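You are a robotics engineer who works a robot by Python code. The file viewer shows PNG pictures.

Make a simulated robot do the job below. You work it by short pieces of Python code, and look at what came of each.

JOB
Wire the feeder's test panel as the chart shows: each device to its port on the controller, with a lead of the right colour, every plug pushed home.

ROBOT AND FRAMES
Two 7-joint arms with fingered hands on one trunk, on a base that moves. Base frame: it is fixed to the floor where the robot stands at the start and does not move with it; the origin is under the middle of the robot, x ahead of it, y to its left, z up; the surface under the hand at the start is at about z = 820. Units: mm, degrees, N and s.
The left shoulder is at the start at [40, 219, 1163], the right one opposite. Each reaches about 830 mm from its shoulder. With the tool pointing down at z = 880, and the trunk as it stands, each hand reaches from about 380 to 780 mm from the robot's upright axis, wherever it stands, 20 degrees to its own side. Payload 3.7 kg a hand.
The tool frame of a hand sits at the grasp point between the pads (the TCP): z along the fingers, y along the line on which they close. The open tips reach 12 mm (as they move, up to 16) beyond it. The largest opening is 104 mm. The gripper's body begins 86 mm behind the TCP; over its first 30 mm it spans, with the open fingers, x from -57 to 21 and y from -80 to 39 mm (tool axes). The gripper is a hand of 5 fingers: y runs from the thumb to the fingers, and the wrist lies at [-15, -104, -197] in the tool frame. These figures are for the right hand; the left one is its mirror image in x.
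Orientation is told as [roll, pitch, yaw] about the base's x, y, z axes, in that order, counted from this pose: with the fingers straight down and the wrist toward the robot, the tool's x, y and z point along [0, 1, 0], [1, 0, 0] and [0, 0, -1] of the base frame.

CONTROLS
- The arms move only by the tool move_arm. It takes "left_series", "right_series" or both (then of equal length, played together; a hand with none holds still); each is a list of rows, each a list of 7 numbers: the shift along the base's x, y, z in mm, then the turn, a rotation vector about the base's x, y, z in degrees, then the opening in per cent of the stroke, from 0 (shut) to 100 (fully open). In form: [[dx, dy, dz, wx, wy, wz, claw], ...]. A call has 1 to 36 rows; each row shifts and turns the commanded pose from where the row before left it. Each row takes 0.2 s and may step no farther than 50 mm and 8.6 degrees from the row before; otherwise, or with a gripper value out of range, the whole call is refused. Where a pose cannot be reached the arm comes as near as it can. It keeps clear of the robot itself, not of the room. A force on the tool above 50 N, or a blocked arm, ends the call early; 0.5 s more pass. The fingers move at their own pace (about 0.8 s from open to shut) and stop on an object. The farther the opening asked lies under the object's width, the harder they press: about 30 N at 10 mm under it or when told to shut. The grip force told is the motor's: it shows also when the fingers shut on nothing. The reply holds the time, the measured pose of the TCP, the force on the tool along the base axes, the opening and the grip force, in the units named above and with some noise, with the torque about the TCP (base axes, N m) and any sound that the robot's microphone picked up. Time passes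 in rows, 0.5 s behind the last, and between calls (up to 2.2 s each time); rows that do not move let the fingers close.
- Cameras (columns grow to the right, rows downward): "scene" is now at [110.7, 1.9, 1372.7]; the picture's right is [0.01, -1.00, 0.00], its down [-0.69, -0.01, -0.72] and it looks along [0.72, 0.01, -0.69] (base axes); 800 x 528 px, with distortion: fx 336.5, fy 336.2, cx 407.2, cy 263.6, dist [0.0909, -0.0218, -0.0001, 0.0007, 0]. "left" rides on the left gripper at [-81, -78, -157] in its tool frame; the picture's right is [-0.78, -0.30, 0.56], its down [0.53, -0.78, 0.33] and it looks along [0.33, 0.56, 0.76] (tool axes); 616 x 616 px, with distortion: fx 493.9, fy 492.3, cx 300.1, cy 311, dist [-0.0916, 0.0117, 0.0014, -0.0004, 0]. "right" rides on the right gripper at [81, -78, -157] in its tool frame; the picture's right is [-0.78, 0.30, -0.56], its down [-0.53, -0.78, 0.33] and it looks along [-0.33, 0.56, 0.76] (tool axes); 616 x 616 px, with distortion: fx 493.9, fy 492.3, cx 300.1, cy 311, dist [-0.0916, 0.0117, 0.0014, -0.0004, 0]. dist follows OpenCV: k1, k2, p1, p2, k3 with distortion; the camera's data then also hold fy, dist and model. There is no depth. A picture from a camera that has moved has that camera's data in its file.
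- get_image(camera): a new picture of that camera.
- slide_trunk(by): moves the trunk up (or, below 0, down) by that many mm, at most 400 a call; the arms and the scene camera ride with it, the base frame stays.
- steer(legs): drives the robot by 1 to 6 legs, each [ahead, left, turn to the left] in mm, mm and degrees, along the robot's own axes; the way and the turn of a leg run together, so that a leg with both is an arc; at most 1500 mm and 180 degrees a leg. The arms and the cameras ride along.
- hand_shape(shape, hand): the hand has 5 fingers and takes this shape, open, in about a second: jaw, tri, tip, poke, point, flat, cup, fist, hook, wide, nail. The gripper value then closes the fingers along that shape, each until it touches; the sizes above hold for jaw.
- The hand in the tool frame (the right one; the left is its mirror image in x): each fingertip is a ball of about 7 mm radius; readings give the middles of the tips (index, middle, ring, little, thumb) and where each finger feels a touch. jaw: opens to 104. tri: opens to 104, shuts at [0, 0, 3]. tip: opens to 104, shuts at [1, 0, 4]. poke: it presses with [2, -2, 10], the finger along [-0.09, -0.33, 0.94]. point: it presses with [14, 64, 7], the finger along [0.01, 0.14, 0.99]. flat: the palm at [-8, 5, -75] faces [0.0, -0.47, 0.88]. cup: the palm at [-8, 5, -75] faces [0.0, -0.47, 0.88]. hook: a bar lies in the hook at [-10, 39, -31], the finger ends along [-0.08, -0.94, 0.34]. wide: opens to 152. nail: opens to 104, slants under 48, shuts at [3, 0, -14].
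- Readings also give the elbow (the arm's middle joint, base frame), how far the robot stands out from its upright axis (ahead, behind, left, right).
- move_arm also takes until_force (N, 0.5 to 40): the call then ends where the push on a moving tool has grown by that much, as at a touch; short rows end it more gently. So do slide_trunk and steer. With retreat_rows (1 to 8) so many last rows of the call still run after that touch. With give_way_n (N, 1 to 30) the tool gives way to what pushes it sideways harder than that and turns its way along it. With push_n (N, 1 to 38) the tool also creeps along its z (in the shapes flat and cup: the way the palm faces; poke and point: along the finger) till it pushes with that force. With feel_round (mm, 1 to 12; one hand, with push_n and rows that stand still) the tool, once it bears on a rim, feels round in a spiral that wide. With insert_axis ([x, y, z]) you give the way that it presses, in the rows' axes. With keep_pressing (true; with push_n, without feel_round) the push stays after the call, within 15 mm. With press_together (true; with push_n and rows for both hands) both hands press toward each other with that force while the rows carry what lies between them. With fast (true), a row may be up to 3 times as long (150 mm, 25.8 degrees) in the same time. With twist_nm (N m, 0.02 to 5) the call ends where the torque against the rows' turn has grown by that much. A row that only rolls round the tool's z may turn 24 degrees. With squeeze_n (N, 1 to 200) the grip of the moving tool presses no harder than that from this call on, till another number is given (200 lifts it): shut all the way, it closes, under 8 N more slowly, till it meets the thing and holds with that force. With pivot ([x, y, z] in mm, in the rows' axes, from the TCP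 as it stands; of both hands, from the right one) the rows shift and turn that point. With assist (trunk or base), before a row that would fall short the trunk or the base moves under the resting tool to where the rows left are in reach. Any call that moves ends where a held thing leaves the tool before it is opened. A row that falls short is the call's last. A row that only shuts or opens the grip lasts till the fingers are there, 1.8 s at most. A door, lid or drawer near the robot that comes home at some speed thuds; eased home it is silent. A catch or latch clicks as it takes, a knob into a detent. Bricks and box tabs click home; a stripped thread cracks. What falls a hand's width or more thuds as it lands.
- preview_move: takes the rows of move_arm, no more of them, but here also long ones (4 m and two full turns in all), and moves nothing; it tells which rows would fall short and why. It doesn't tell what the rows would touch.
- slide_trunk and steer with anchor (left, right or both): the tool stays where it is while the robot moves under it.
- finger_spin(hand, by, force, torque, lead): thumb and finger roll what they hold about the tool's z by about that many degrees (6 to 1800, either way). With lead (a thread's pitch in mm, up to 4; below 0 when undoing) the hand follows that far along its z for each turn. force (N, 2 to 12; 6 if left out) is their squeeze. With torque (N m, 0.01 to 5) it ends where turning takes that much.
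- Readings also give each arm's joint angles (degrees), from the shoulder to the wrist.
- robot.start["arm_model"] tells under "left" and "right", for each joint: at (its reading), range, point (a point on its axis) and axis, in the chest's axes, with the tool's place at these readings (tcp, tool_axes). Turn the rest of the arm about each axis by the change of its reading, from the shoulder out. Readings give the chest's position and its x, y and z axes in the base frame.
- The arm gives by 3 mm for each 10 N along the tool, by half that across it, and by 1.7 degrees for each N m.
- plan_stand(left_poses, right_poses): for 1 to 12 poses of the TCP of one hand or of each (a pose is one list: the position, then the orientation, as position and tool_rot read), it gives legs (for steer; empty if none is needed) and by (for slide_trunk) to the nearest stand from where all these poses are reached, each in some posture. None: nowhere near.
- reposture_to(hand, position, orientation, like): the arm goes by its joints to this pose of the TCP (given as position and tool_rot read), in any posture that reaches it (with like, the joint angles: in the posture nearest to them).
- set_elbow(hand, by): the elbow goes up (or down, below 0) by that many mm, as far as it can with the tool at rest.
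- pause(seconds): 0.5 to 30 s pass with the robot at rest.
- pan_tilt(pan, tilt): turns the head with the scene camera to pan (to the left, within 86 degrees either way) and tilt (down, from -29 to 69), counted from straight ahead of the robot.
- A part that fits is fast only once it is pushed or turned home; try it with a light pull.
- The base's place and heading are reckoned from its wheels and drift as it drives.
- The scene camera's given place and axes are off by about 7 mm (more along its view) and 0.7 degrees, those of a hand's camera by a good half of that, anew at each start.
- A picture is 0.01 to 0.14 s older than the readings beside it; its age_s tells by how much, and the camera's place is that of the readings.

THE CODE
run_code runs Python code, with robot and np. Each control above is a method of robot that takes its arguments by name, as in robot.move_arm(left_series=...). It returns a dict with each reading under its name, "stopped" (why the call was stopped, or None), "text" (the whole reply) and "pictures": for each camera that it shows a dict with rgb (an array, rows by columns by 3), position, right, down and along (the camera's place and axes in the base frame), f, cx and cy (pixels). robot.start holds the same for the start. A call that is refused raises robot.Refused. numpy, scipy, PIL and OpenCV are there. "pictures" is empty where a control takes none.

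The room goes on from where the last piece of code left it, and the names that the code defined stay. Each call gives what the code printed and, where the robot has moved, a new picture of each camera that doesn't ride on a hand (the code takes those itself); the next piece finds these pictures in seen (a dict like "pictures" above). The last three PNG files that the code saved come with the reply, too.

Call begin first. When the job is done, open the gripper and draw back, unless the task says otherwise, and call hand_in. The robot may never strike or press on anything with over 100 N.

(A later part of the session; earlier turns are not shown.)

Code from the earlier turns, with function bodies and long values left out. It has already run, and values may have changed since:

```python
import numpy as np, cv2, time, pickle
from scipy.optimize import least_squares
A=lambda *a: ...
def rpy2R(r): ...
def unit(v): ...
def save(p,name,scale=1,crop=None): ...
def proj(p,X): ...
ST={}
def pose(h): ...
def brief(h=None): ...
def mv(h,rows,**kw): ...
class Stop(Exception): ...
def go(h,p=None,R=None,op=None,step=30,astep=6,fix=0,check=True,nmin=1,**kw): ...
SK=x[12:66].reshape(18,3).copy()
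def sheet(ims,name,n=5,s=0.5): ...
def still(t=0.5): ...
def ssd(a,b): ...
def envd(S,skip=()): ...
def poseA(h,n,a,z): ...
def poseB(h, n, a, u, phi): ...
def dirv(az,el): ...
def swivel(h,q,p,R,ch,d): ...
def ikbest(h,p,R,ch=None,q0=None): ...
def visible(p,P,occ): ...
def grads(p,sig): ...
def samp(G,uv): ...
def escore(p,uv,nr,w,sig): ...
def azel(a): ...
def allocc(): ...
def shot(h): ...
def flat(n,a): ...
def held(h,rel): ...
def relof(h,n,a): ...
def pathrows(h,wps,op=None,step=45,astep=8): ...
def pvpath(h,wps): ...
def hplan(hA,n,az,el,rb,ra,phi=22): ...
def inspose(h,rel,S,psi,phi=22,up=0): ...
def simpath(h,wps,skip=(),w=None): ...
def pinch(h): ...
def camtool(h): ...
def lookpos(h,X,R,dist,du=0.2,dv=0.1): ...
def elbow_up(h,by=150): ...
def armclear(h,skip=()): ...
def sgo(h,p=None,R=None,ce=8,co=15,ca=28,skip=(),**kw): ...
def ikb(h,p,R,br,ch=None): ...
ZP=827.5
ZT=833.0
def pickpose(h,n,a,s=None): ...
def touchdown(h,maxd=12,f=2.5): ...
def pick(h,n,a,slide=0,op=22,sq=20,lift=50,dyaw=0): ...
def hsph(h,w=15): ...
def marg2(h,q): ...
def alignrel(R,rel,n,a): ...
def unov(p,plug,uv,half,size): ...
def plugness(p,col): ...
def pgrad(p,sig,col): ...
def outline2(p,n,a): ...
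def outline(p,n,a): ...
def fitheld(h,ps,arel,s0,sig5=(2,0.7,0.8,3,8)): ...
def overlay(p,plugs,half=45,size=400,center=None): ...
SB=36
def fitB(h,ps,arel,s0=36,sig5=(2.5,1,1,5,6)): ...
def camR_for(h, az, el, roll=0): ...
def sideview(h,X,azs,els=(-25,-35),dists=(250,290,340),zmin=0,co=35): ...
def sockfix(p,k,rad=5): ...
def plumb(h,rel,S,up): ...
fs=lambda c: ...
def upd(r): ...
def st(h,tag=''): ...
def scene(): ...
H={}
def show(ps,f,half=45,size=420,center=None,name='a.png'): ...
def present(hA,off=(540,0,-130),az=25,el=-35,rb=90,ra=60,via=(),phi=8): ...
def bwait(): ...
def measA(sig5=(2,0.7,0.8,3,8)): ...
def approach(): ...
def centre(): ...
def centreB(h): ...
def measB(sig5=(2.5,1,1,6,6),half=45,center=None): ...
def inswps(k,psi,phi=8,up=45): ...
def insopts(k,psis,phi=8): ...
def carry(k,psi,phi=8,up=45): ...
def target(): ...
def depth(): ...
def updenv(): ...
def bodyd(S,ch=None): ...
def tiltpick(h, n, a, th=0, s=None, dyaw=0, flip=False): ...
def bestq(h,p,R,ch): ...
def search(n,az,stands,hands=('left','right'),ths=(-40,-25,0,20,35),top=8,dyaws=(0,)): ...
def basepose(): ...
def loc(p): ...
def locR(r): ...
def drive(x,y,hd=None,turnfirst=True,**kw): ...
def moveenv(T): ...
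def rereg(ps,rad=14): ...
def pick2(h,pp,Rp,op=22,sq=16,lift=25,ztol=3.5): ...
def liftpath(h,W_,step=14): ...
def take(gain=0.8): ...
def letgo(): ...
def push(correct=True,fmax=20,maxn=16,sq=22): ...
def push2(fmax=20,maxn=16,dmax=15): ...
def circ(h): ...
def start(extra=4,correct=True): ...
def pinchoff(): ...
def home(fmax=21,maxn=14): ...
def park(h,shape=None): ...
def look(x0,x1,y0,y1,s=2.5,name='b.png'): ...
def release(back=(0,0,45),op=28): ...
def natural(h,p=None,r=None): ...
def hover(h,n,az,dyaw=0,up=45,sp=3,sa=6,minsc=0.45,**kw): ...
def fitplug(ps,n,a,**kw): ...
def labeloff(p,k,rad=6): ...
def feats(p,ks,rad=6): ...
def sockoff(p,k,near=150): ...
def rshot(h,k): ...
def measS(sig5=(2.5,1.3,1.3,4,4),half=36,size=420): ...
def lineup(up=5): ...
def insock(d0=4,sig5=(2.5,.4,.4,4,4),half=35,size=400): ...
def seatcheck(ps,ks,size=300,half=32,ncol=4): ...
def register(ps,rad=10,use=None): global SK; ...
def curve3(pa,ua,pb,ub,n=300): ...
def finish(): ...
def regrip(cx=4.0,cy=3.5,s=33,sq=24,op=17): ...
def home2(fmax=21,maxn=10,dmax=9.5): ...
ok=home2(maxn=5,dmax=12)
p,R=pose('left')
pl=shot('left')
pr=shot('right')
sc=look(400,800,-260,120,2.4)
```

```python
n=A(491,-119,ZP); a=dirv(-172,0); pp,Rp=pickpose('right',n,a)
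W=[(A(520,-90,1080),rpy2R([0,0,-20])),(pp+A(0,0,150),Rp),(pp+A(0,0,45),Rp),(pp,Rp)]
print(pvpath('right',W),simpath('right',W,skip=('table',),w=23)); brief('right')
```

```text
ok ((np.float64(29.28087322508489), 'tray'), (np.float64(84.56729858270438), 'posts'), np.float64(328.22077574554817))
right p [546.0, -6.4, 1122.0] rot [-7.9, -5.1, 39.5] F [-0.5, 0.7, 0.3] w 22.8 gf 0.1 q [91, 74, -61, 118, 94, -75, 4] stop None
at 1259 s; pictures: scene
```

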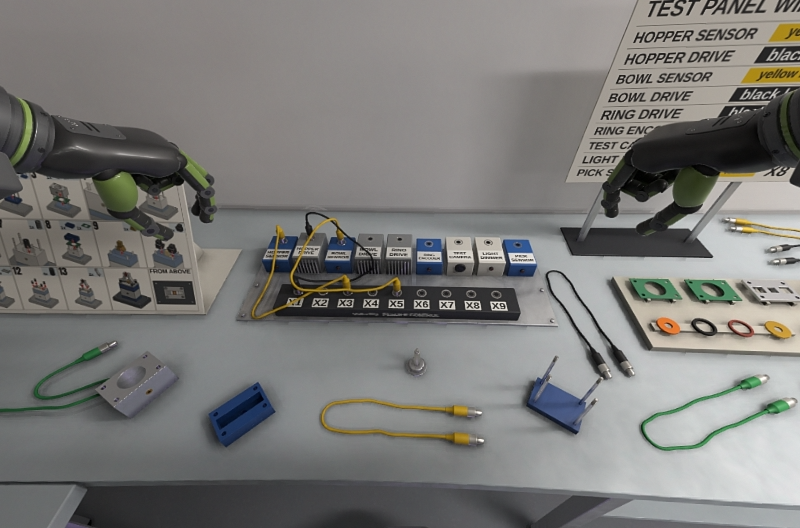

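```python
sgo('right',*W[0]); PL=hover('right',(491,-119),-172); brief('right'); print(armclear('right'))
```

```text
plug [ 493.97 -121.45  827.5 ] [-172.7    0. ] 0.54
right p [509.4, -116.2, 879.2] rot [0.0, 0.7, -82.2] F [0.0, 0.2, 0.0] w 22.8 gf 0.1 q [78, 67, -94, 119, 52, -105, 134] stop None
(np.float64(119.75049146638844), 'posts')
at 1267 s; pictures: scene, h.png
```

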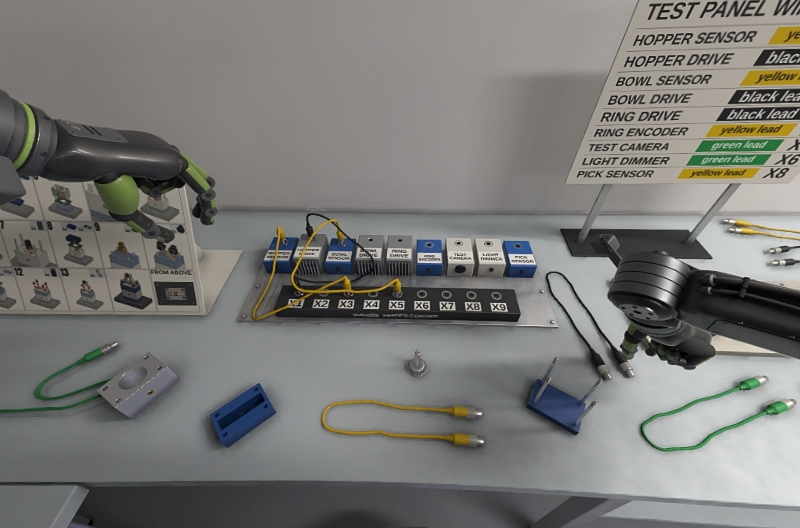

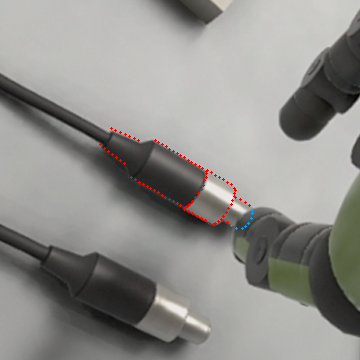

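```python
pick('right',*PL,sq=20)
W=[(A(525,-120,960),rpy2R([0,-10,-65])),(A(560,-125,1100),rpy2R([0,-32,-35])),(A(590,-130,1250),rpy2R([0,-52,-5])),(A(600,-110,1430),rpy2R([0,-62,10]))]
r=pvpath('right',W); print(r)
if r=='ok': liftpath('right',W); still(1); brief('right')
```

```text
touch True 832.7 [[2.9, 21.2, 13.3], None, None, None, None]
right p [510.5, -120.7, 832.6] rot [-0.2, 0.3, -82.6] F [-0.2, 0.4, 0.8] w 6.6 gf 19.9 q [73, 65, -97, 115, 48, -100, 137] stop None
[[1.2, 6.0, 4.5], None, None, None, [-0.1, -8.2, 3.4]]
right p [511.1, -121.6, 884.2] rot [-0.1, 0.3, -82.6] F [-0.1, -0.2, -0.6] w 6.6 gf 20.0 q [78, 67, -93, 118, 53, -106, 133] stop None
[[1.0, 5.6, 3.7], None, None, None, [-0.1, -7.7, 3.3]]
ok
ok ((np.float64(48.37528306771789), 'tray'), (np.float64(135.25584923831505), 'posts'), np.float64(328.2202976066754))
 [525.7, -118.4, 958.3] [0.6, 0.2, -0.6] w 6.6 gf 20.0 [[2.9, 5.9, 4.3], [1.9, -7.6, 2.5]] 
 [558.8, -123.2, 1099.7] [0.2, 0.0, 0.6] w 6.6 gf 20.1 [[2.3, 6.5, 4.3], [1.4, -7.6, 3.1]] 
 [592.3, -132.8, 1250.4] [0.0, -0.8, 0.6] w 6.5 gf 20.0 [[1.3, 6.1, 5.4], [1.1, -8.8, 2.6]] 
 [597.8, -109.3, 1428.3] [-0.5, -0.1, -0.4] w 6.2 gf 19.8 [[0.4, 6.4, 3.7], [0.0, -7.8, 3.1]] 
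right p [597.8, -109.4, 1428.3] rot [-0.6, -61.9, 10.6] F [1.2, 0.7, -0.7] w 6.2 gf 19.6 q [117, 80, -65, 104, 76, -45, 24] stop None
at 1289 s; pictures: scene
```

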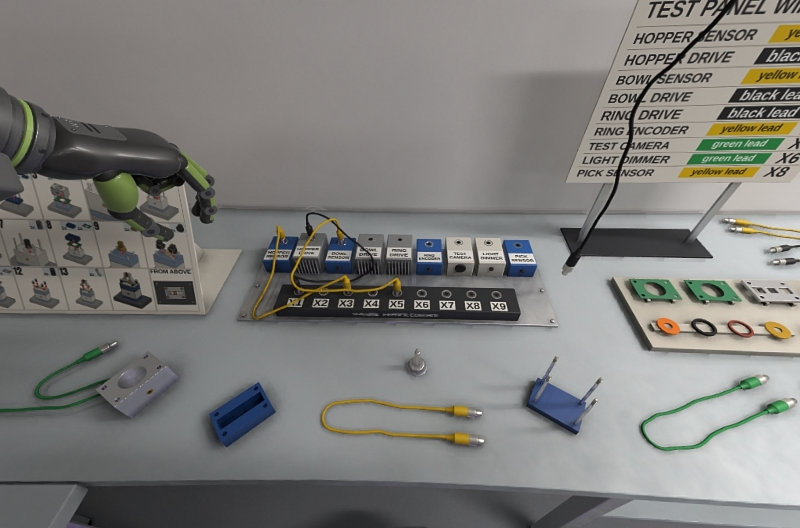

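```python
liftpath('right',[(A(580,210,1425),rpy2R([0,-60,25]))],step=10)
drive(116,350,0); still(2); sc=scene(); rereg([sc]); brief()
```

```text
ok ((np.float64(270.9185311953813), 'chart'), (np.float64(293.4741724885261), 'posts'), np.float64(288.8261667279666))
 [578.7, 213.6, 1425.1] [0.6, 0.1, -0.9] w 6.2 gf 20.1 [[0.1, 6.4, 4.1], [0.5, -8.2, 3.3]] 
base [118.2, 352.2, -0.5] None
reg 21 [-0.23 -0.79 -0.03] res 0.1 0.32
left p [553.7, 616.5, 1117.3] rot [7.9, -5.1, -40.5] F [0.1, 0.3, -0.2] w 30.0 gf 0.1 q [70, 69, -36, 119, 89, -84, 5] stop None
right p [579.9, 292.2, 1426.2] rot [0.2, -60.1, 24.8] F [-0.4, -0.2, -0.5] w 6.2 gf 19.5 q [122, 43, -68, 116, 49, -62, 66] stop None
at 1304 s; pictures: scene
```

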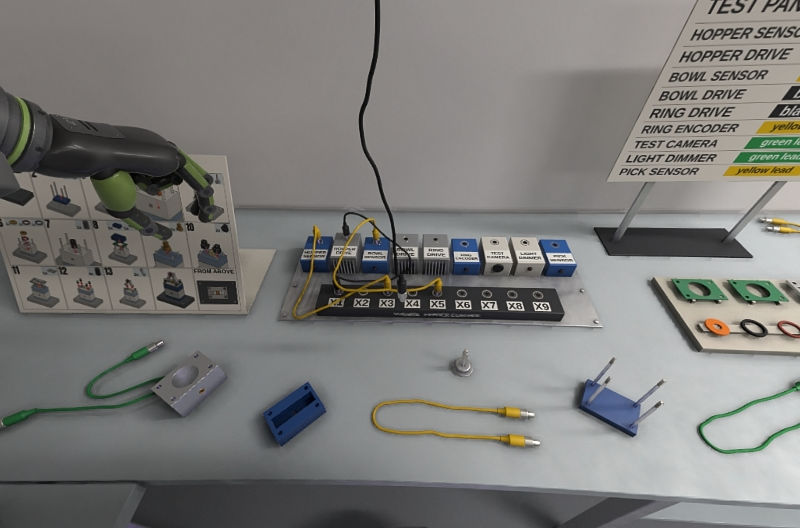

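```python
W=[(A(575,315,1300),rpy2R([0,-50,28])),(A(575,335,1265),rpy2R([0,-45,30])),(A(590,390,1200),rpy2R([0,-35,38]))]
r=pvpath('right',W); print(r,simpath('right',W))
liftpath('right',W[:1],step=8); still(2); liftpath('right',W[1:],step=6); still()
sc=look(420,700,200,560,2)
```

```text
ok ((np.float64(285.6886030694733), 'plug11'), (np.float64(255.85792313648722), 'posts'), np.float64(177.3318215434198))
ok ((np.float64(383.66729521525104), 'posts'), (np.float64(274.1528321669228), 'posts'), np.float64(243.6591654913169))
 [576.4, 314.2, 1300.6] [0.1, 0.8, -0.6] w 6.2 gf 19.6 [[-0.2, 5.8, 3.6], [1.2, -7.8, 3.0]] 
ok ((np.float64(285.68860306947386), 'plug11'), (np.float64(254.2330351189517), 'posts'), np.float64(177.33182154342015))
 [574.8, 336.0, 1263.6] [-0.4, 0.3, 0.7] w 6.2 gf 20.1 [[0.9, 6.7, 4.0], [-0.2, -8.7, 3.8]] 
 [589.9, 387.9, 1200.4] [-1.1, -0.1, -0.5] w 6.2 gf 20.0 [[1.0, 6.2, 4.3], [1.5, -7.6, 3.0]]
at 1322 s; pictures: scene, b.png
```

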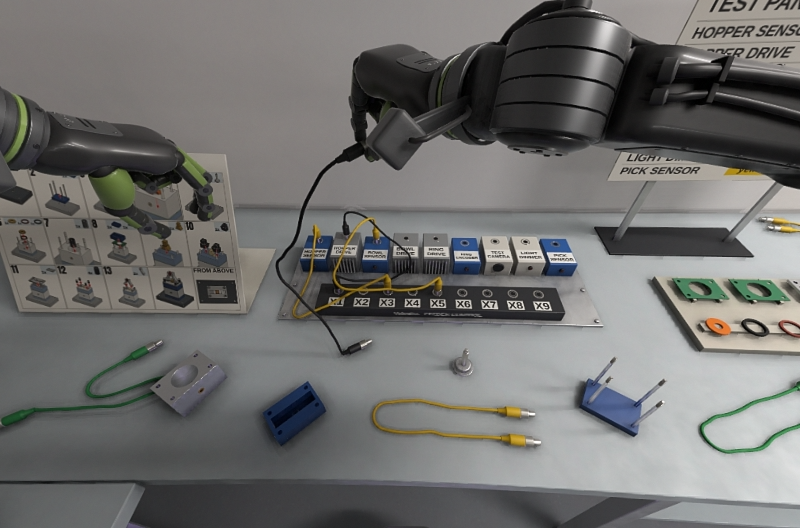

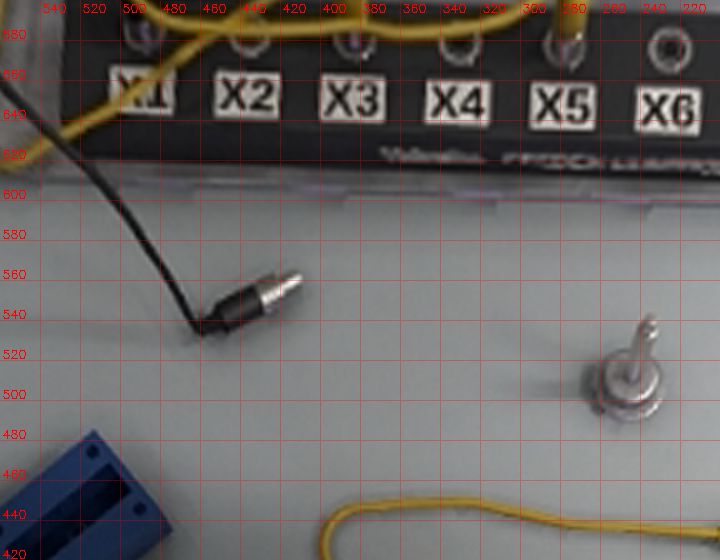

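```python
present('right'); approach()
```

```text
inA [-15.12  -0.5    1.28] [-0.99  0.02 -0.16] 0.49 off [-0.13  0.11 -0.53] inB [-63.23  -1.78  39.29] [0.28 0.06 0.96]
inA [-11.6    0.18   3.68] [-0.99  0.09  0.05] 0.53 off [-0.75 -0.59  1.26] inB [ 5.46  6.28 -1.11] [-0.   -0.17  0.99]
at 1334 s; pictures: scene, a.png
```

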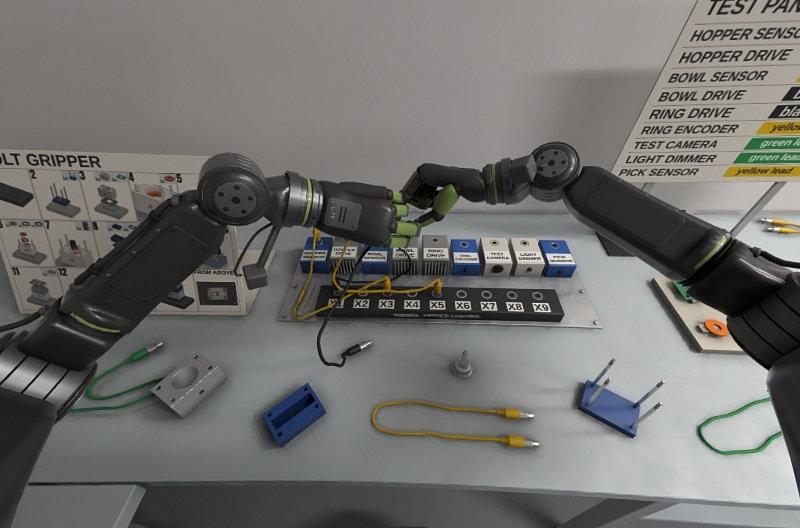

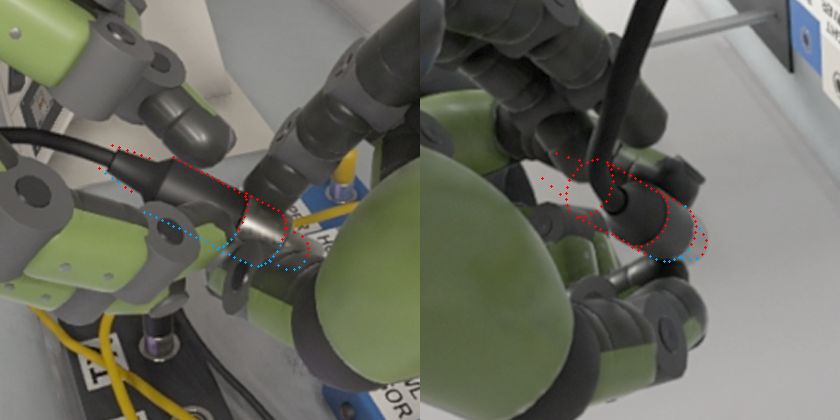

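```python
src='''
def ovinv(p,f,uv,half,size,center=None):
    n,a=f[0]+p.get('off',0),f[1]; c=n-a*28 if center is None else center; u0=proj(p,c); hw=half*p['f']/((c-p['position'])@p['along']); s=size/(2*hw)
    return (A(uv)-size/2)/s+np.ravel(u0)
def manfit(ps,n,a,pts,prior=None):
    # pts: (view, s, uv in image)
    e1=unit(np.cross(a,[0.3,0.2,1])); e2=np.cross(a,e1)
    def un(x): return n+x[:3],unit(a+e1*x[3]+e2*x[4])
    def r(x):
        nn,aa=un(x); o=[]
        for v,s,uv in pts:
            X=nn-aa*s; o+=list((np.ravel(proj(ps[v],X))-uv)*((X-ps[v]['position'])@ps[v]['along'])/ps[v]['f'])
        return np.r_[o,x[:3]*0.05,x[3:]*1]
    q=least_squares(r,np.zeros(5)); print('res',q.fun[:-5].round(1)); return un(q.x)
def setA(f):
    hA,hB=H['hA'],H['hB']; H['relA']=relof(hA,*f[:2]); H['n']=f[0]; H['a']=f[1]
    nb,ab=relof(hB,H['n'],H['a']); H['cB']=nb-ab*SB; H['aB']=ab; H['f']=f
    print('inA',*H['relA'],'inB',H['cB'],ab)
'''
open('lib27.py','a').write(src); exec(src)
ps=H['ps']; f0=H['f']; ov=lambda v,uv: ovinv(ps[v],f0,uv,50,420)
pts=[(0,57,ov(0,(113,160))),(1,57,ov(1,(197,199))),(0,22.5,ov(0,(244,220))),(1,43.5,ov(1,(213,211))),(1,16,ov(1,(262,229)))]
f=manfit(ps,f0[0],f0[1],pts)
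for p in ps: p['off']=np.zeros(3)
setA(f); show(ps,f,40,500)
```

```text
res [ 0.2  0.5 -0.9  0.3 -1.2  1.5  0.8  0.4 -1.1  1.2]
inA [-15.64  -1.49   0.05] [-0.97 -0.04 -0.23] inB [ 0.29 -0.81  4.37] [0.18 0.09 0.98]
at 1334 s; pictures: a.png
```

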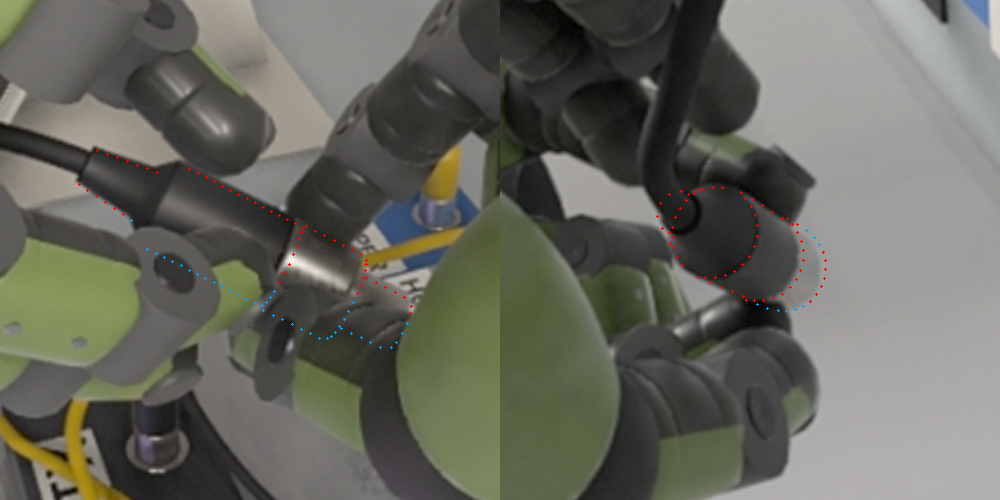

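```python
take(); p,R=pose('right'); sgo('right',p+A(-10,-60,0)); insopts(3,[0,20,40])
```

```text
6% [627.6, 361.1, 1052.8] [-0.11, -0.43, 1.2] w 9.4 gf 8.8 [[-7.1, 6.5, 3.3], [5.0, 4.4, 9.3], [-3.4, -7.0, 2.9]] 
    [[-9.3, 10.9, 3.9], [9.1, 7.9, 2.6], [-0.9, -11.3, 2.1]]
2.5% [627.4, 363.0, 1053.3] [0.03, 0.1, 1.65] w 6.7 gf 9.6 [[-7.9, 7.9, 4.0], [4.4, 1.6, 10.3], [-3.7, -6.2, 3.8]] 
    [[-9.1, 11.6, 3.8], [9.2, 4.8, 2.1], [-1.3, -11.3, 2.0]]
alone [627.4, 362.8, 1052.9] [0.0, 0.0, -0.3] w 6.6 gf 9.2 [[-7.0, 6.7, 4.3], [3.9, 1.8, 6.6], [-2.6, -5.7, 2.8]] 
    [[-8.2, 11.1, 4.2], [9.2, 4.8, 2.1], [-1.3, -11.3, 2.0]]
inB [ 5.95  0.98 41.31] [0.22 0.03 0.97] 0.57 off [-0.47 -0.41 -1.01]
0 hand 22 plug2 arm 84 alu other 111 ok
20 hand 27 plug2 arm 108 alu other 136 ok
40 hand 29 plug2 arm 112 alu other 144 ok
at 1346 s; pictures: scene, a.png
```

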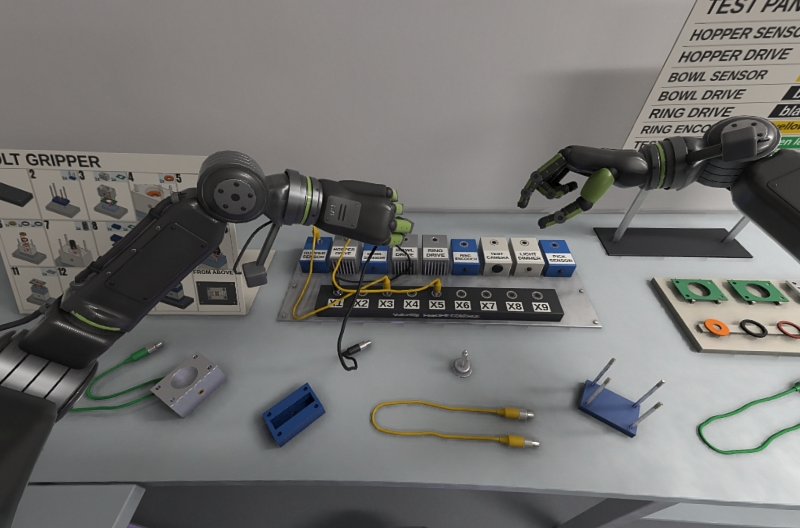

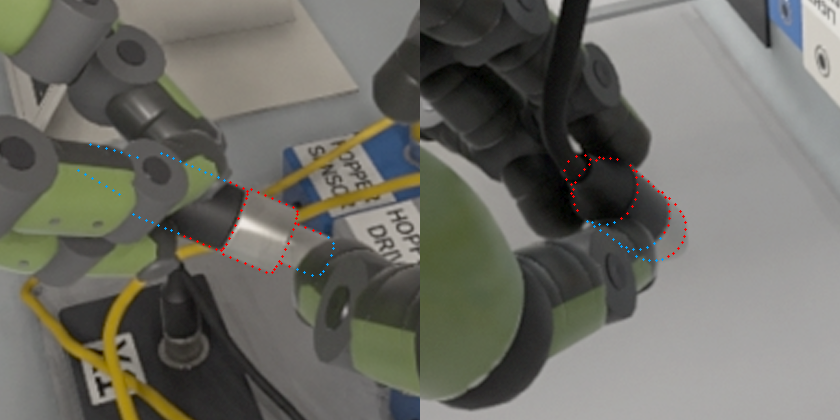

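```python
def carry2(k,psi,mid,over=(0,0,85),up=28,phi=8):
    H['k']=k; hB=H['hB']; p,R=inspose(hB,H['relB'],SK[k],psi,phi=phi,up=0)
    W=[(A(mid),R),(p+A(over),R),(p+A(0,0,up),R)]
    print(pvpath(hB,W),simpath(hB,W,skip=('ctrl','dev')))
    for w in W: sgo(hB,*w,step=14,astep=5,skip=('ctrl','dev'))
    st(hB)
carry2(3,20,(700,350,1050))
sideview('right',SK[3]+A(0,0,30),[55,40,70],zmin=925,dists=(290,340,400)); measS(half=55)
```

```text
ok ((np.float64(51.404149360563565), 'plug2'), (np.float64(111.04343270904391), 'alu'), np.float64(140.90219847165733))
 [797.8, 346.2, 948.0] [0.3, 0.9, -0.3] w 4.2 gf 4.5 [[-7.2, 7.0, 4.1], [3.5, 2.5, 6.4], [-2.7, -5.3, 3.2]] 
view 290 55 -25 -25
reg [-0.59  1.24] 5 [-0.76 -0.28] 6 inB [ 4.13  1.82 39.77] [0.23 0.02 0.97] 0.45 nose-sock [ 1.13  0.1  31.84] axis [-0.02  0.01 -1.  ]
at 1359 s; pictures: scene, a.png
```

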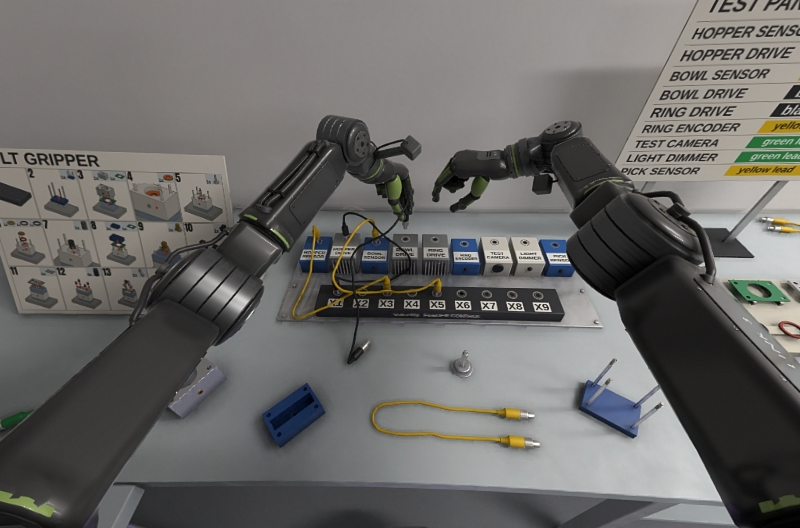

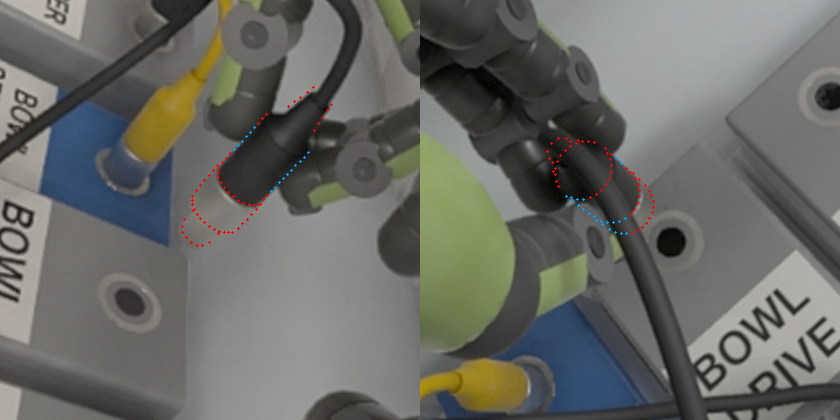

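```python
lineup()
```

```text
reg [-0.69  1.2 ] 4 [-0.56 -0.07] 5 inB [ 3.91  1.62 40.06] [ 0.17 -0.01  0.99] 0.57 nose-sock [-0.94  0.88  2.85] axis [-0.05 -0.05 -1.  ]
 [795.9, 349.1, 919.8] [0.24, -0.25, 0.08] w 4.4 gf 6.9 [[-6.7, 7.6, 5.1], [3.8, 2.1, 7.7], [-3.3, -5.4, 2.7]]
at 1361 s; pictures: scene, a.png
```

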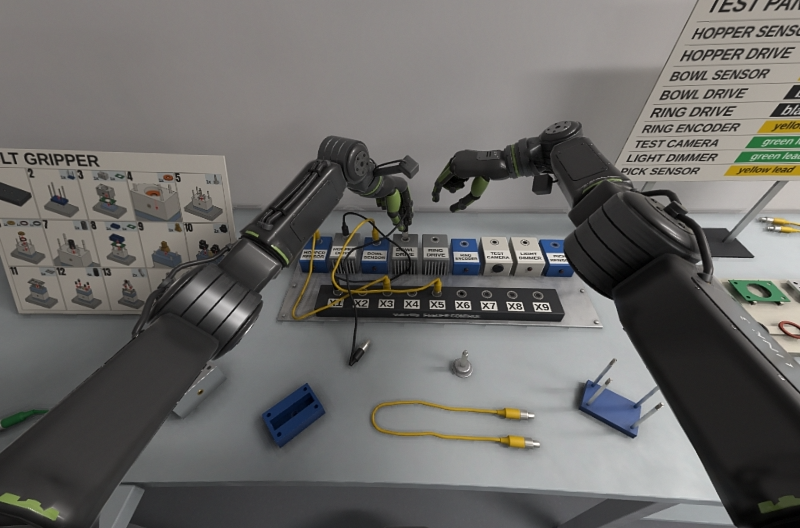

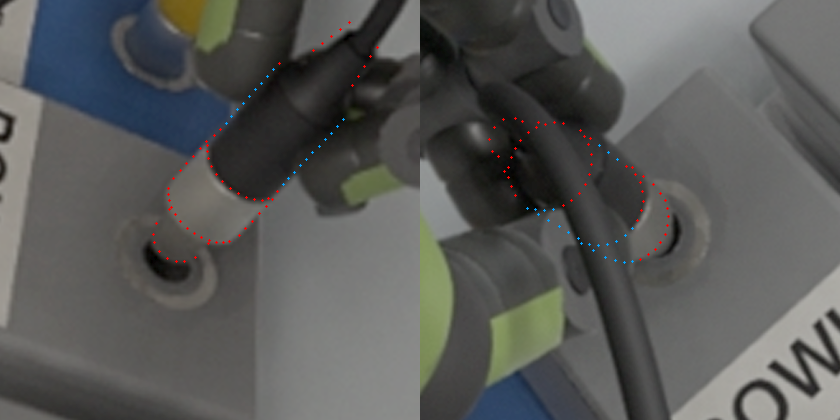

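```python
src='''
def finish():
    hB=H['hB']; start()
    if H['d']<2.5 or H['ax'][2]>-0.985: print('not entered well'); return False
    return finish2()
def finish2(**kw):
    hB=H['hB']; regrip(**kw); o=pinchoff(); print('pinch',o)
    if o is None or H['d']<2.3 or ST[hB+'_gripper_force']<8 or H['ax'][2]>-0.98: print('regrip odd'); return False
    return home2(dmax=11.5,maxn=12)
'''
open('lib27.py','a').write(src); exec(src)
ok=finish()
```

```text
1.4:[0.0, 0.2, 2.0] 2.6:[-0.0, -0.1, 3.4] 5.4:[0.3, 0.3, 3.5] 5.0:[-0.3, 0.7, 4.5] 6.8:[0.1, -0.3, 6.9] 7.2:[0.0, 0.1, 6.9] 11.0:[0.2, 0.1, 3.9]
 [796.9, 346.7, 905.9] [0.19, 0.13, 3.88] w 5.1 gf 6.4 [[-7.0, 9.2, 3.5], [3.1, 2.2, 2.5], [-3.3, -5.1, 3.3]] 
in socket: depth 4.4 axis [-0.02  0.06 -1.  ] 0.46 3 4
in socket: depth 5.4 axis [-0.04  0.03 -1.  ] 0.55 3 4
shut [795.9, 347.1, 907.3] [-0.1, -0.13, -0.02] w 5.7 gf 22.0 [[-7.7, 10.3, 4.3], [0.0, -3.5, 1.7]] 
in socket: depth 5.0 axis [-0.06  0.03 -1.  ] 0.57 4 4
upright [795.2, 347.3, 906.6] [0.05, -0.1, 0.68] w 0.4 gf 23.8 [[-5.7, 9.7, 3.7], [0.1, -3.9, 2.4]] 
in socket: depth 4.8 axis [-0.04  0.01 -1.  ] 0.5 3 4
pinch [ 0.66 -0.94]
  >> heard snap
4.8:[0, 0, 1] g24 w0 5.3:[1, -2, 5] g24 w0 6.5:[1, -1, 8] g24 w0 6.0:[1, -1, 12] g24 w0 10.3:[1, 1, 10] g24 w0 10.7:[0, 0, 12] g24 w0 9.7:[-2, 1, 16] g24 w0
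 [795.2, 347.9, 901.6] [-1.72, 0.87, 15.86] w 0.0 gf 24.1 [[-6.4, 9.1, 3.9], [0.7, -5.3, 2.9]] 
SNAP
at 1381 s; pictures: scene, a.png
```

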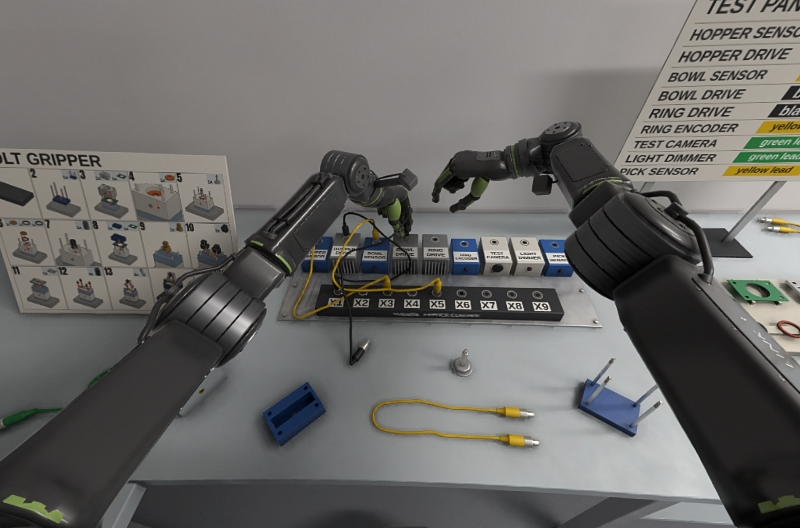

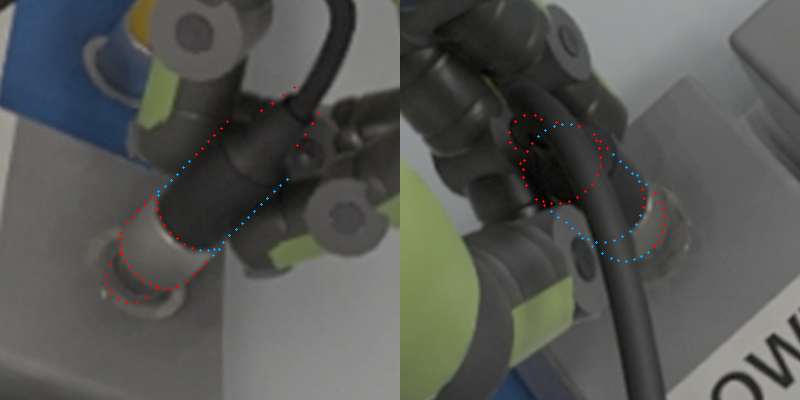

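```python
release(back=(0,5,60))
p,R=pose('left'); sgo('left',p+A(-20,10,60),step=12,ce=0)
park('right','tip'); park('left'); sc=look(460,700,260,560,2.5)
```

```text
away [794.1, 353.4, 956.0] [-0.4, 0.1, 0.3] w 28.8 gf 0.1 [] 
in socket: depth 10.3 axis [-0.01  0.01 -1.  ] 0.57 3 5
at 1399 s; pictures: scene, a.png, b.png
```

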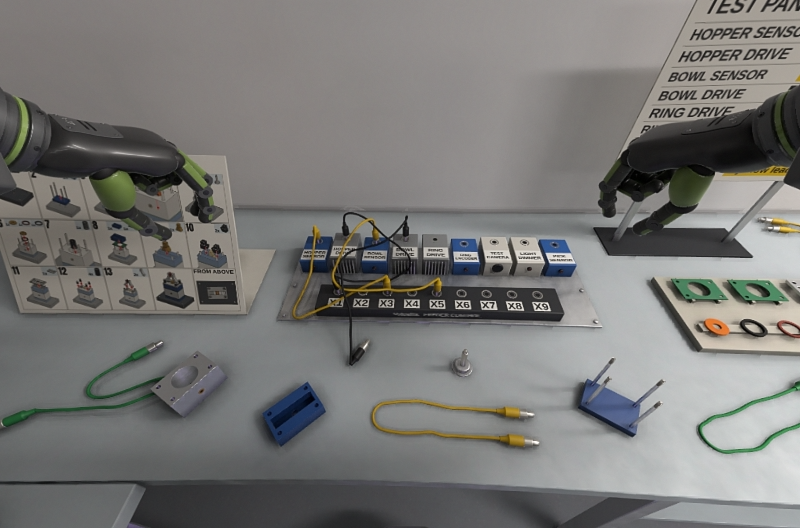

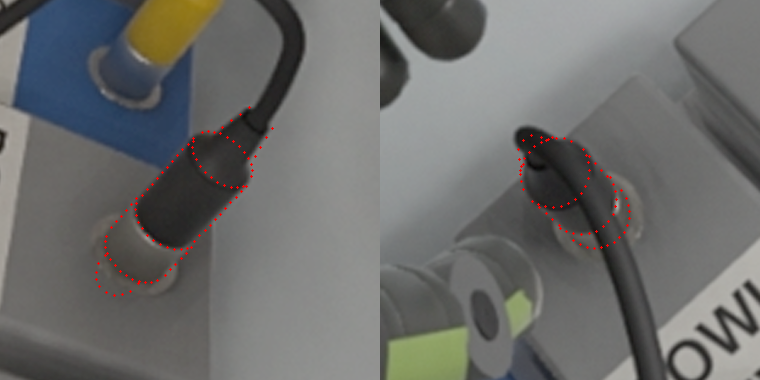

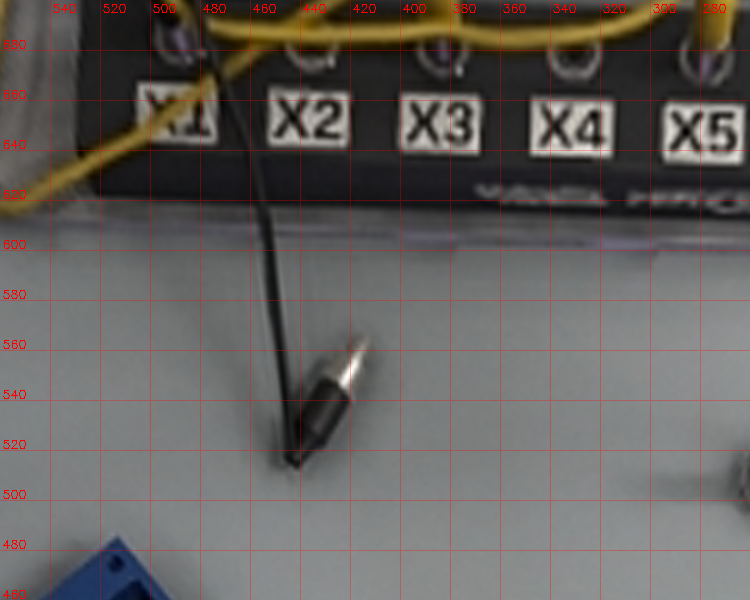

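```python
PL=hover('right',(563,414),-31)
```

```text
plug [562.25 414.48 827.5 ] [-30.5   0. ] 0.54
at 1404 s; pictures: scene, h.png
```

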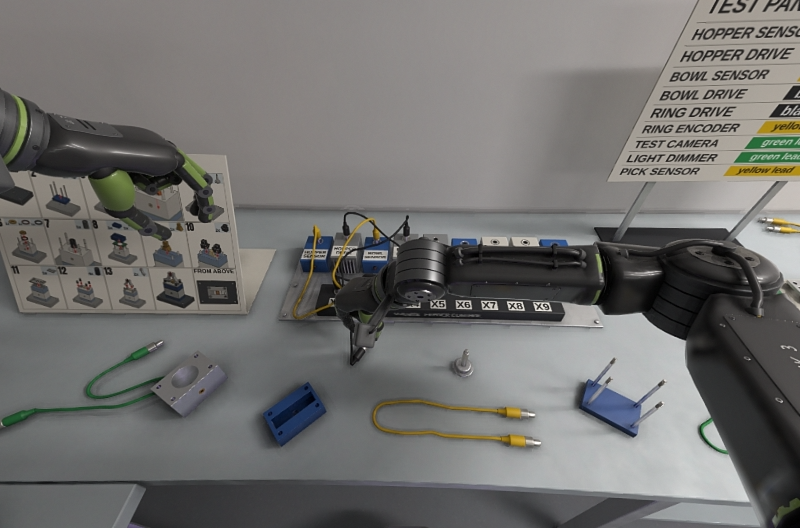

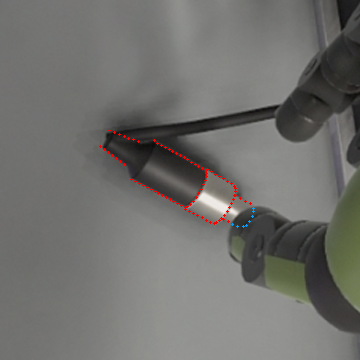

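```python
pp,Rp=pickpose('right',*PL)
go('right',pp+A(0,0,22)-Rp[:,1]*1.0,Rp,op=19,step=12); go('right',pp+A(0,0,4)-Rp[:,1]*0.5,Rp,step=5,until_force=4); st('right'); still()
p=shot('right'); f=fitplug([p],*PL,table=True,sp=2,sa=4); print(f[0],azel(f[1])); save(overlay(p,[f[:2]],45,500),'a.png')
```

```text
[547.4, 425.2, 836.7] [-0.1, -0.6, 1.3] w 21.1 gf 0.0 [] 
[561.65 415.67 827.5 ] [-29.2   0. ]
at 1407 s; pictures: scene, a.png
```

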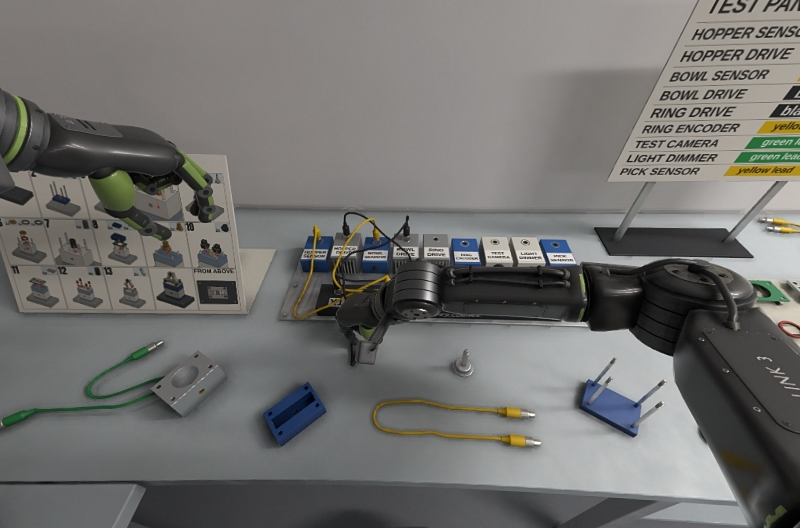

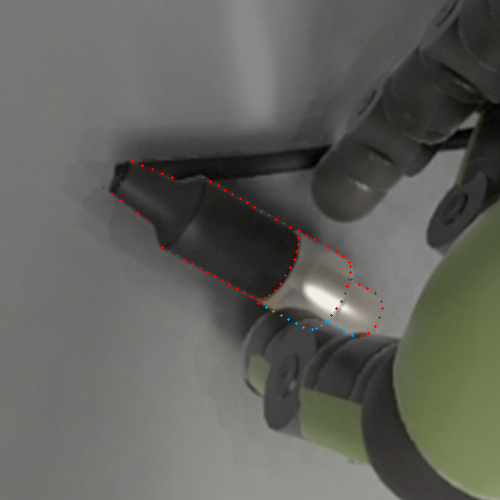

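```python
src='''
def pickrest(h,sq=20,lift=50):
    t=touchdown(h,8); z=pose(h)[0][2]; print('touch',t,z,ST.get(h+'_touch'))
    if not t or z>ZT+2.5: raise Stop('touchdown odd')
    mv(h,[[0,0,0,0,0,0,0]]*2,squeeze_n=sq); st(h)
    if ST[h+'_grip_width']<3: raise Stop('nothing held')
    r=mv(h,[[0,0,5,0,0,0,0]]*2+[[0,0,(lift-10)/4,0,0,0,0]]*4); st(h)
    if r['stopped']: raise Stop(r['stopped'])
'''
open('lib27.py','a').write(src); exec(src)
pickrest('right')
present('right'); approach()
```

```text
touch True 833.1 [[3.3, 18.4, 12.3], None, None, None, None]
 [547.9, 426.1, 833.2] [-0.04, 0.2, 2.42] w 6.4 gf 19.5 [[2.1, 6.7, 5.3], [-0.6, -6.8, 2.5]] 
 [549.3, 425.8, 881.9] [0.3, 0.4, -0.1] w 5.9 gf 20.4 [[1.4, 7.0, 3.9], [-1.1, -7.0, 2.6]] 
inA [-17.25   1.15   0.41] [-0.97  0.14 -0.21] 0.45 off [-0.07 -0.19  0.44] inB [-65.03   1.61  43.49] [ 0.39 -0.01  0.92]
inA [-16.21   2.91   0.51] [-0.96  0.19 -0.18] 0.52 off [ 0.2   0.12 -0.03] inB [ 0.73 -2.05  4.14] [ 0.14 -0.05  0.99]
at 1425 s; pictures: scene, a.png
```

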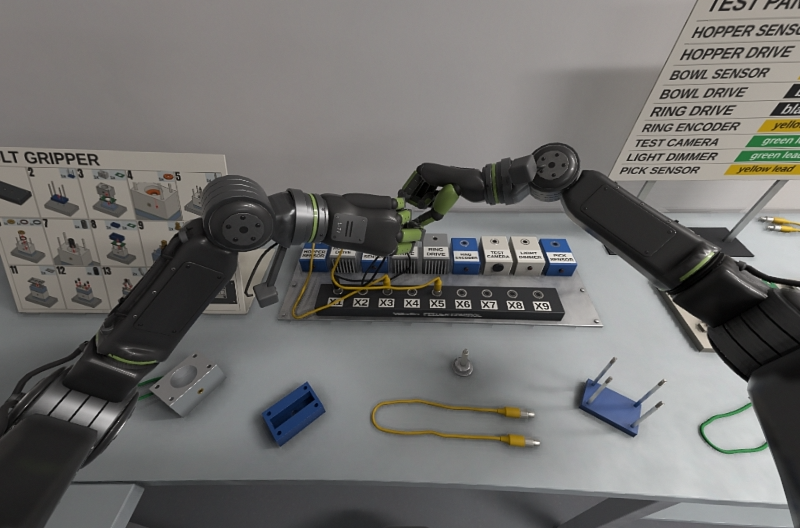

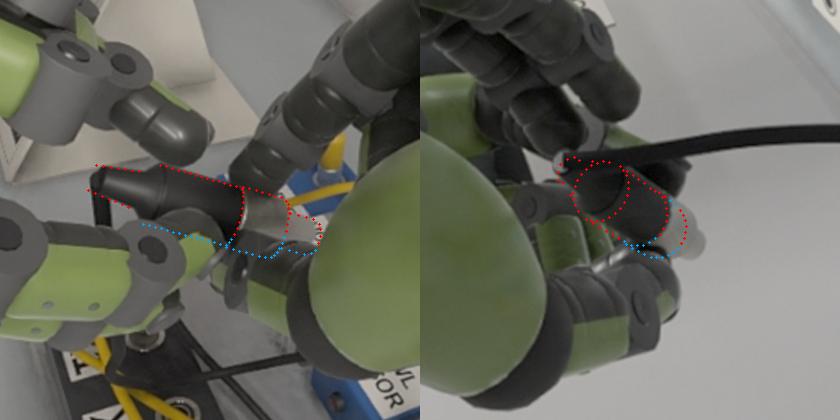

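```python
ps=H['ps']; f0=H['f']; ov=lambda v,uv: ovinv(ps[v],f0,uv,50,420)
pts=[(0,57,ov(0,(96,180))),(1,57,ov(1,(146,162))),(0,22.5,ov(0,(238,214))),(1,1,ov(1,(270,243))),(1,43.5,ov(1,(178,184)))]
f=manfit(ps,f0[0],f0[1],pts)
for p in ps: p['off']=np.zeros(3)
setA(f); show(ps,f,40,500)
```

```text
res [ 0.6  0.6 -0.4  0.4 -1.1  1.  -0.6  0.4  0.1  0.6]
inA [-17.52   4.42   4.35] [-0.97  0.25 -0.06] inB [ 0.79 -1.21  5.2 ] [ 0.07 -0.16  0.98]
at 1425 s; pictures: a.png
```

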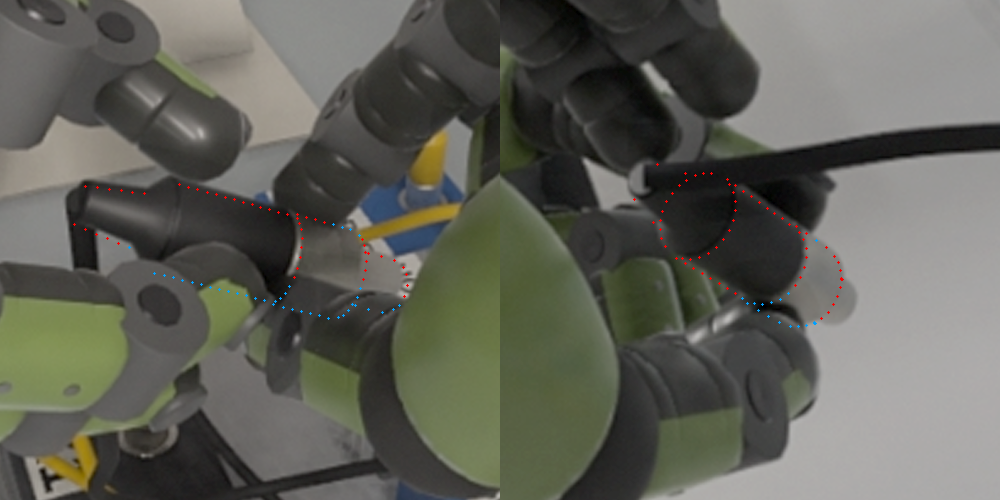

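```python
def reaim():
    hB=H['hB']; pB,RB=poseB(hB,H['n'],H['a'],H['u'],H['phi']); go(hB,pB,RB,step=3,astep=4,until_force=3); still(); print(ST['stopped']); setA((H['n'],H['a']))
reaim(); st('right'); take(); p,R=pose('right'); sgo('right',p+A(-10,-20,0)); insopts(10,[0,20,40,60])
```

```text
None
inA [-17.2    4.51   4.34] [-0.97  0.25 -0.07] inB [-0.   -1.33  3.17] [ 0.14 -0.01  0.99]
 [646.4, 348.6, 1042.4] [1.98, -0.46, -1.15] w 5.2 gf 20.6 [[1.5, 7.3, 3.9], [-0.3, -7.1, 2.9]] 
6% [628.7, 358.5, 1048.0] [-0.08, -0.49, -0.15] w 8.7 gf 5.4 [[-5.6, 7.3, 3.5], [4.7, 7.8, 3.5], [-0.3, -5.8, 2.9]] 
    [[-8.6, 10.5, 3.8], [9.2, 11.0, 3.1], [0.0, -11.1, 3.1]]
2.5% [628.8, 358.3, 1048.1] [0.6, -0.39, 0.31] w 7.6 gf 14.5 [[-6.7, 7.1, 2.7], [4.3, 7.7, 7.5], [-0.3, -5.4, 2.5]] 
    [[-9.8, 8.6, 4.1], [9.2, 11.0, 3.1], [-0.5, -9.1, 1.7]]
alone [628.4, 358.2, 1047.8] [-0.1, 0.4, 0.2] w 6.8 gf 13.0 [[-6.5, 6.3, 3.7], [4.8, 7.2, 5.9], [1.7, -4.7, 3.2]] 
    [[-9.1, 10.3, 4.1], [8.8, 9.9, 2.9], [0.0, -10.1, 1.9]]
inB [ 4.18  1.47 37.99] [ 0.12 -0.    0.99] 0.52 off [-0.76 -0.19 -0.94]
0 hand 8 plug9 arm 36 alu other 112 ok
20 hand 14 plug9 arm 30 table other 114 ok
40 hand 16 plug9 arm 38 alu other 115 ok
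60 hand 5 plug9 arm 50 alu other 116 ok
at 1437 s; pictures: scene, a.png
```

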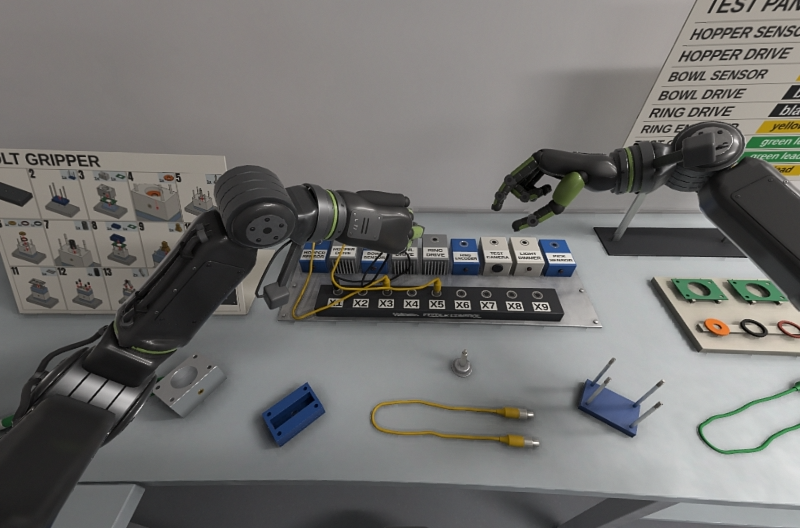

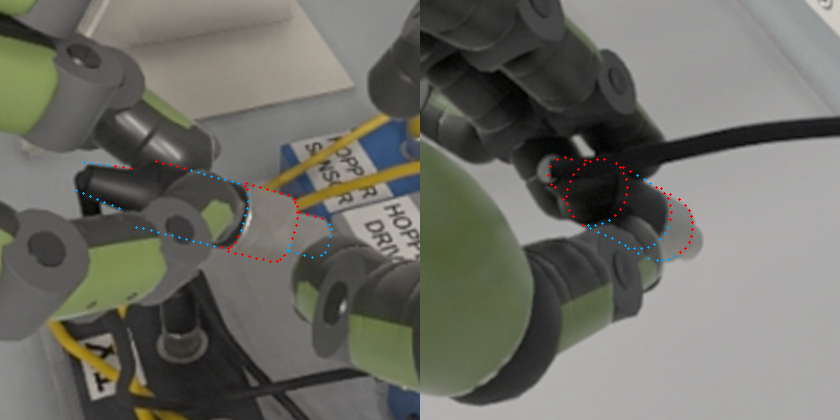

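```python
print(elbow_up('left',120))
carry2(10,30,(660,410,1035),up=45)
sideview('right',SK[10]+A(0,0,30),[55,40,70],els=(-35,-25),zmin=935,dists=(290,340,400)); measS(half=65,size=560)
```

```text
126.69999999999993
ok ((np.float64(35.60673483978552), 'plug11'), (np.float64(141.29159480172603), 'alu'), np.float64(117.27841011312574))
 [659.0, 430.5, 935.9] [0.6, -0.5, -0.5] w 5.1 gf 7.2 [[-5.9, 6.8, 4.1], [4.7, 6.9, 4.0], [1.0, -4.0, 3.0]] 
view 340 55 -35 0
reg [-1.  -0.9] 4 [ 0.55 -0.76] 6 inB [ 3.32  2.06 37.56] [ 0.04 -0.07  1.  ] 0.48 nose-sock [-1.78 -1.   43.42] axis [-0.09 -0.03 -1.  ]
at 1449 s; pictures: scene, a.png
```

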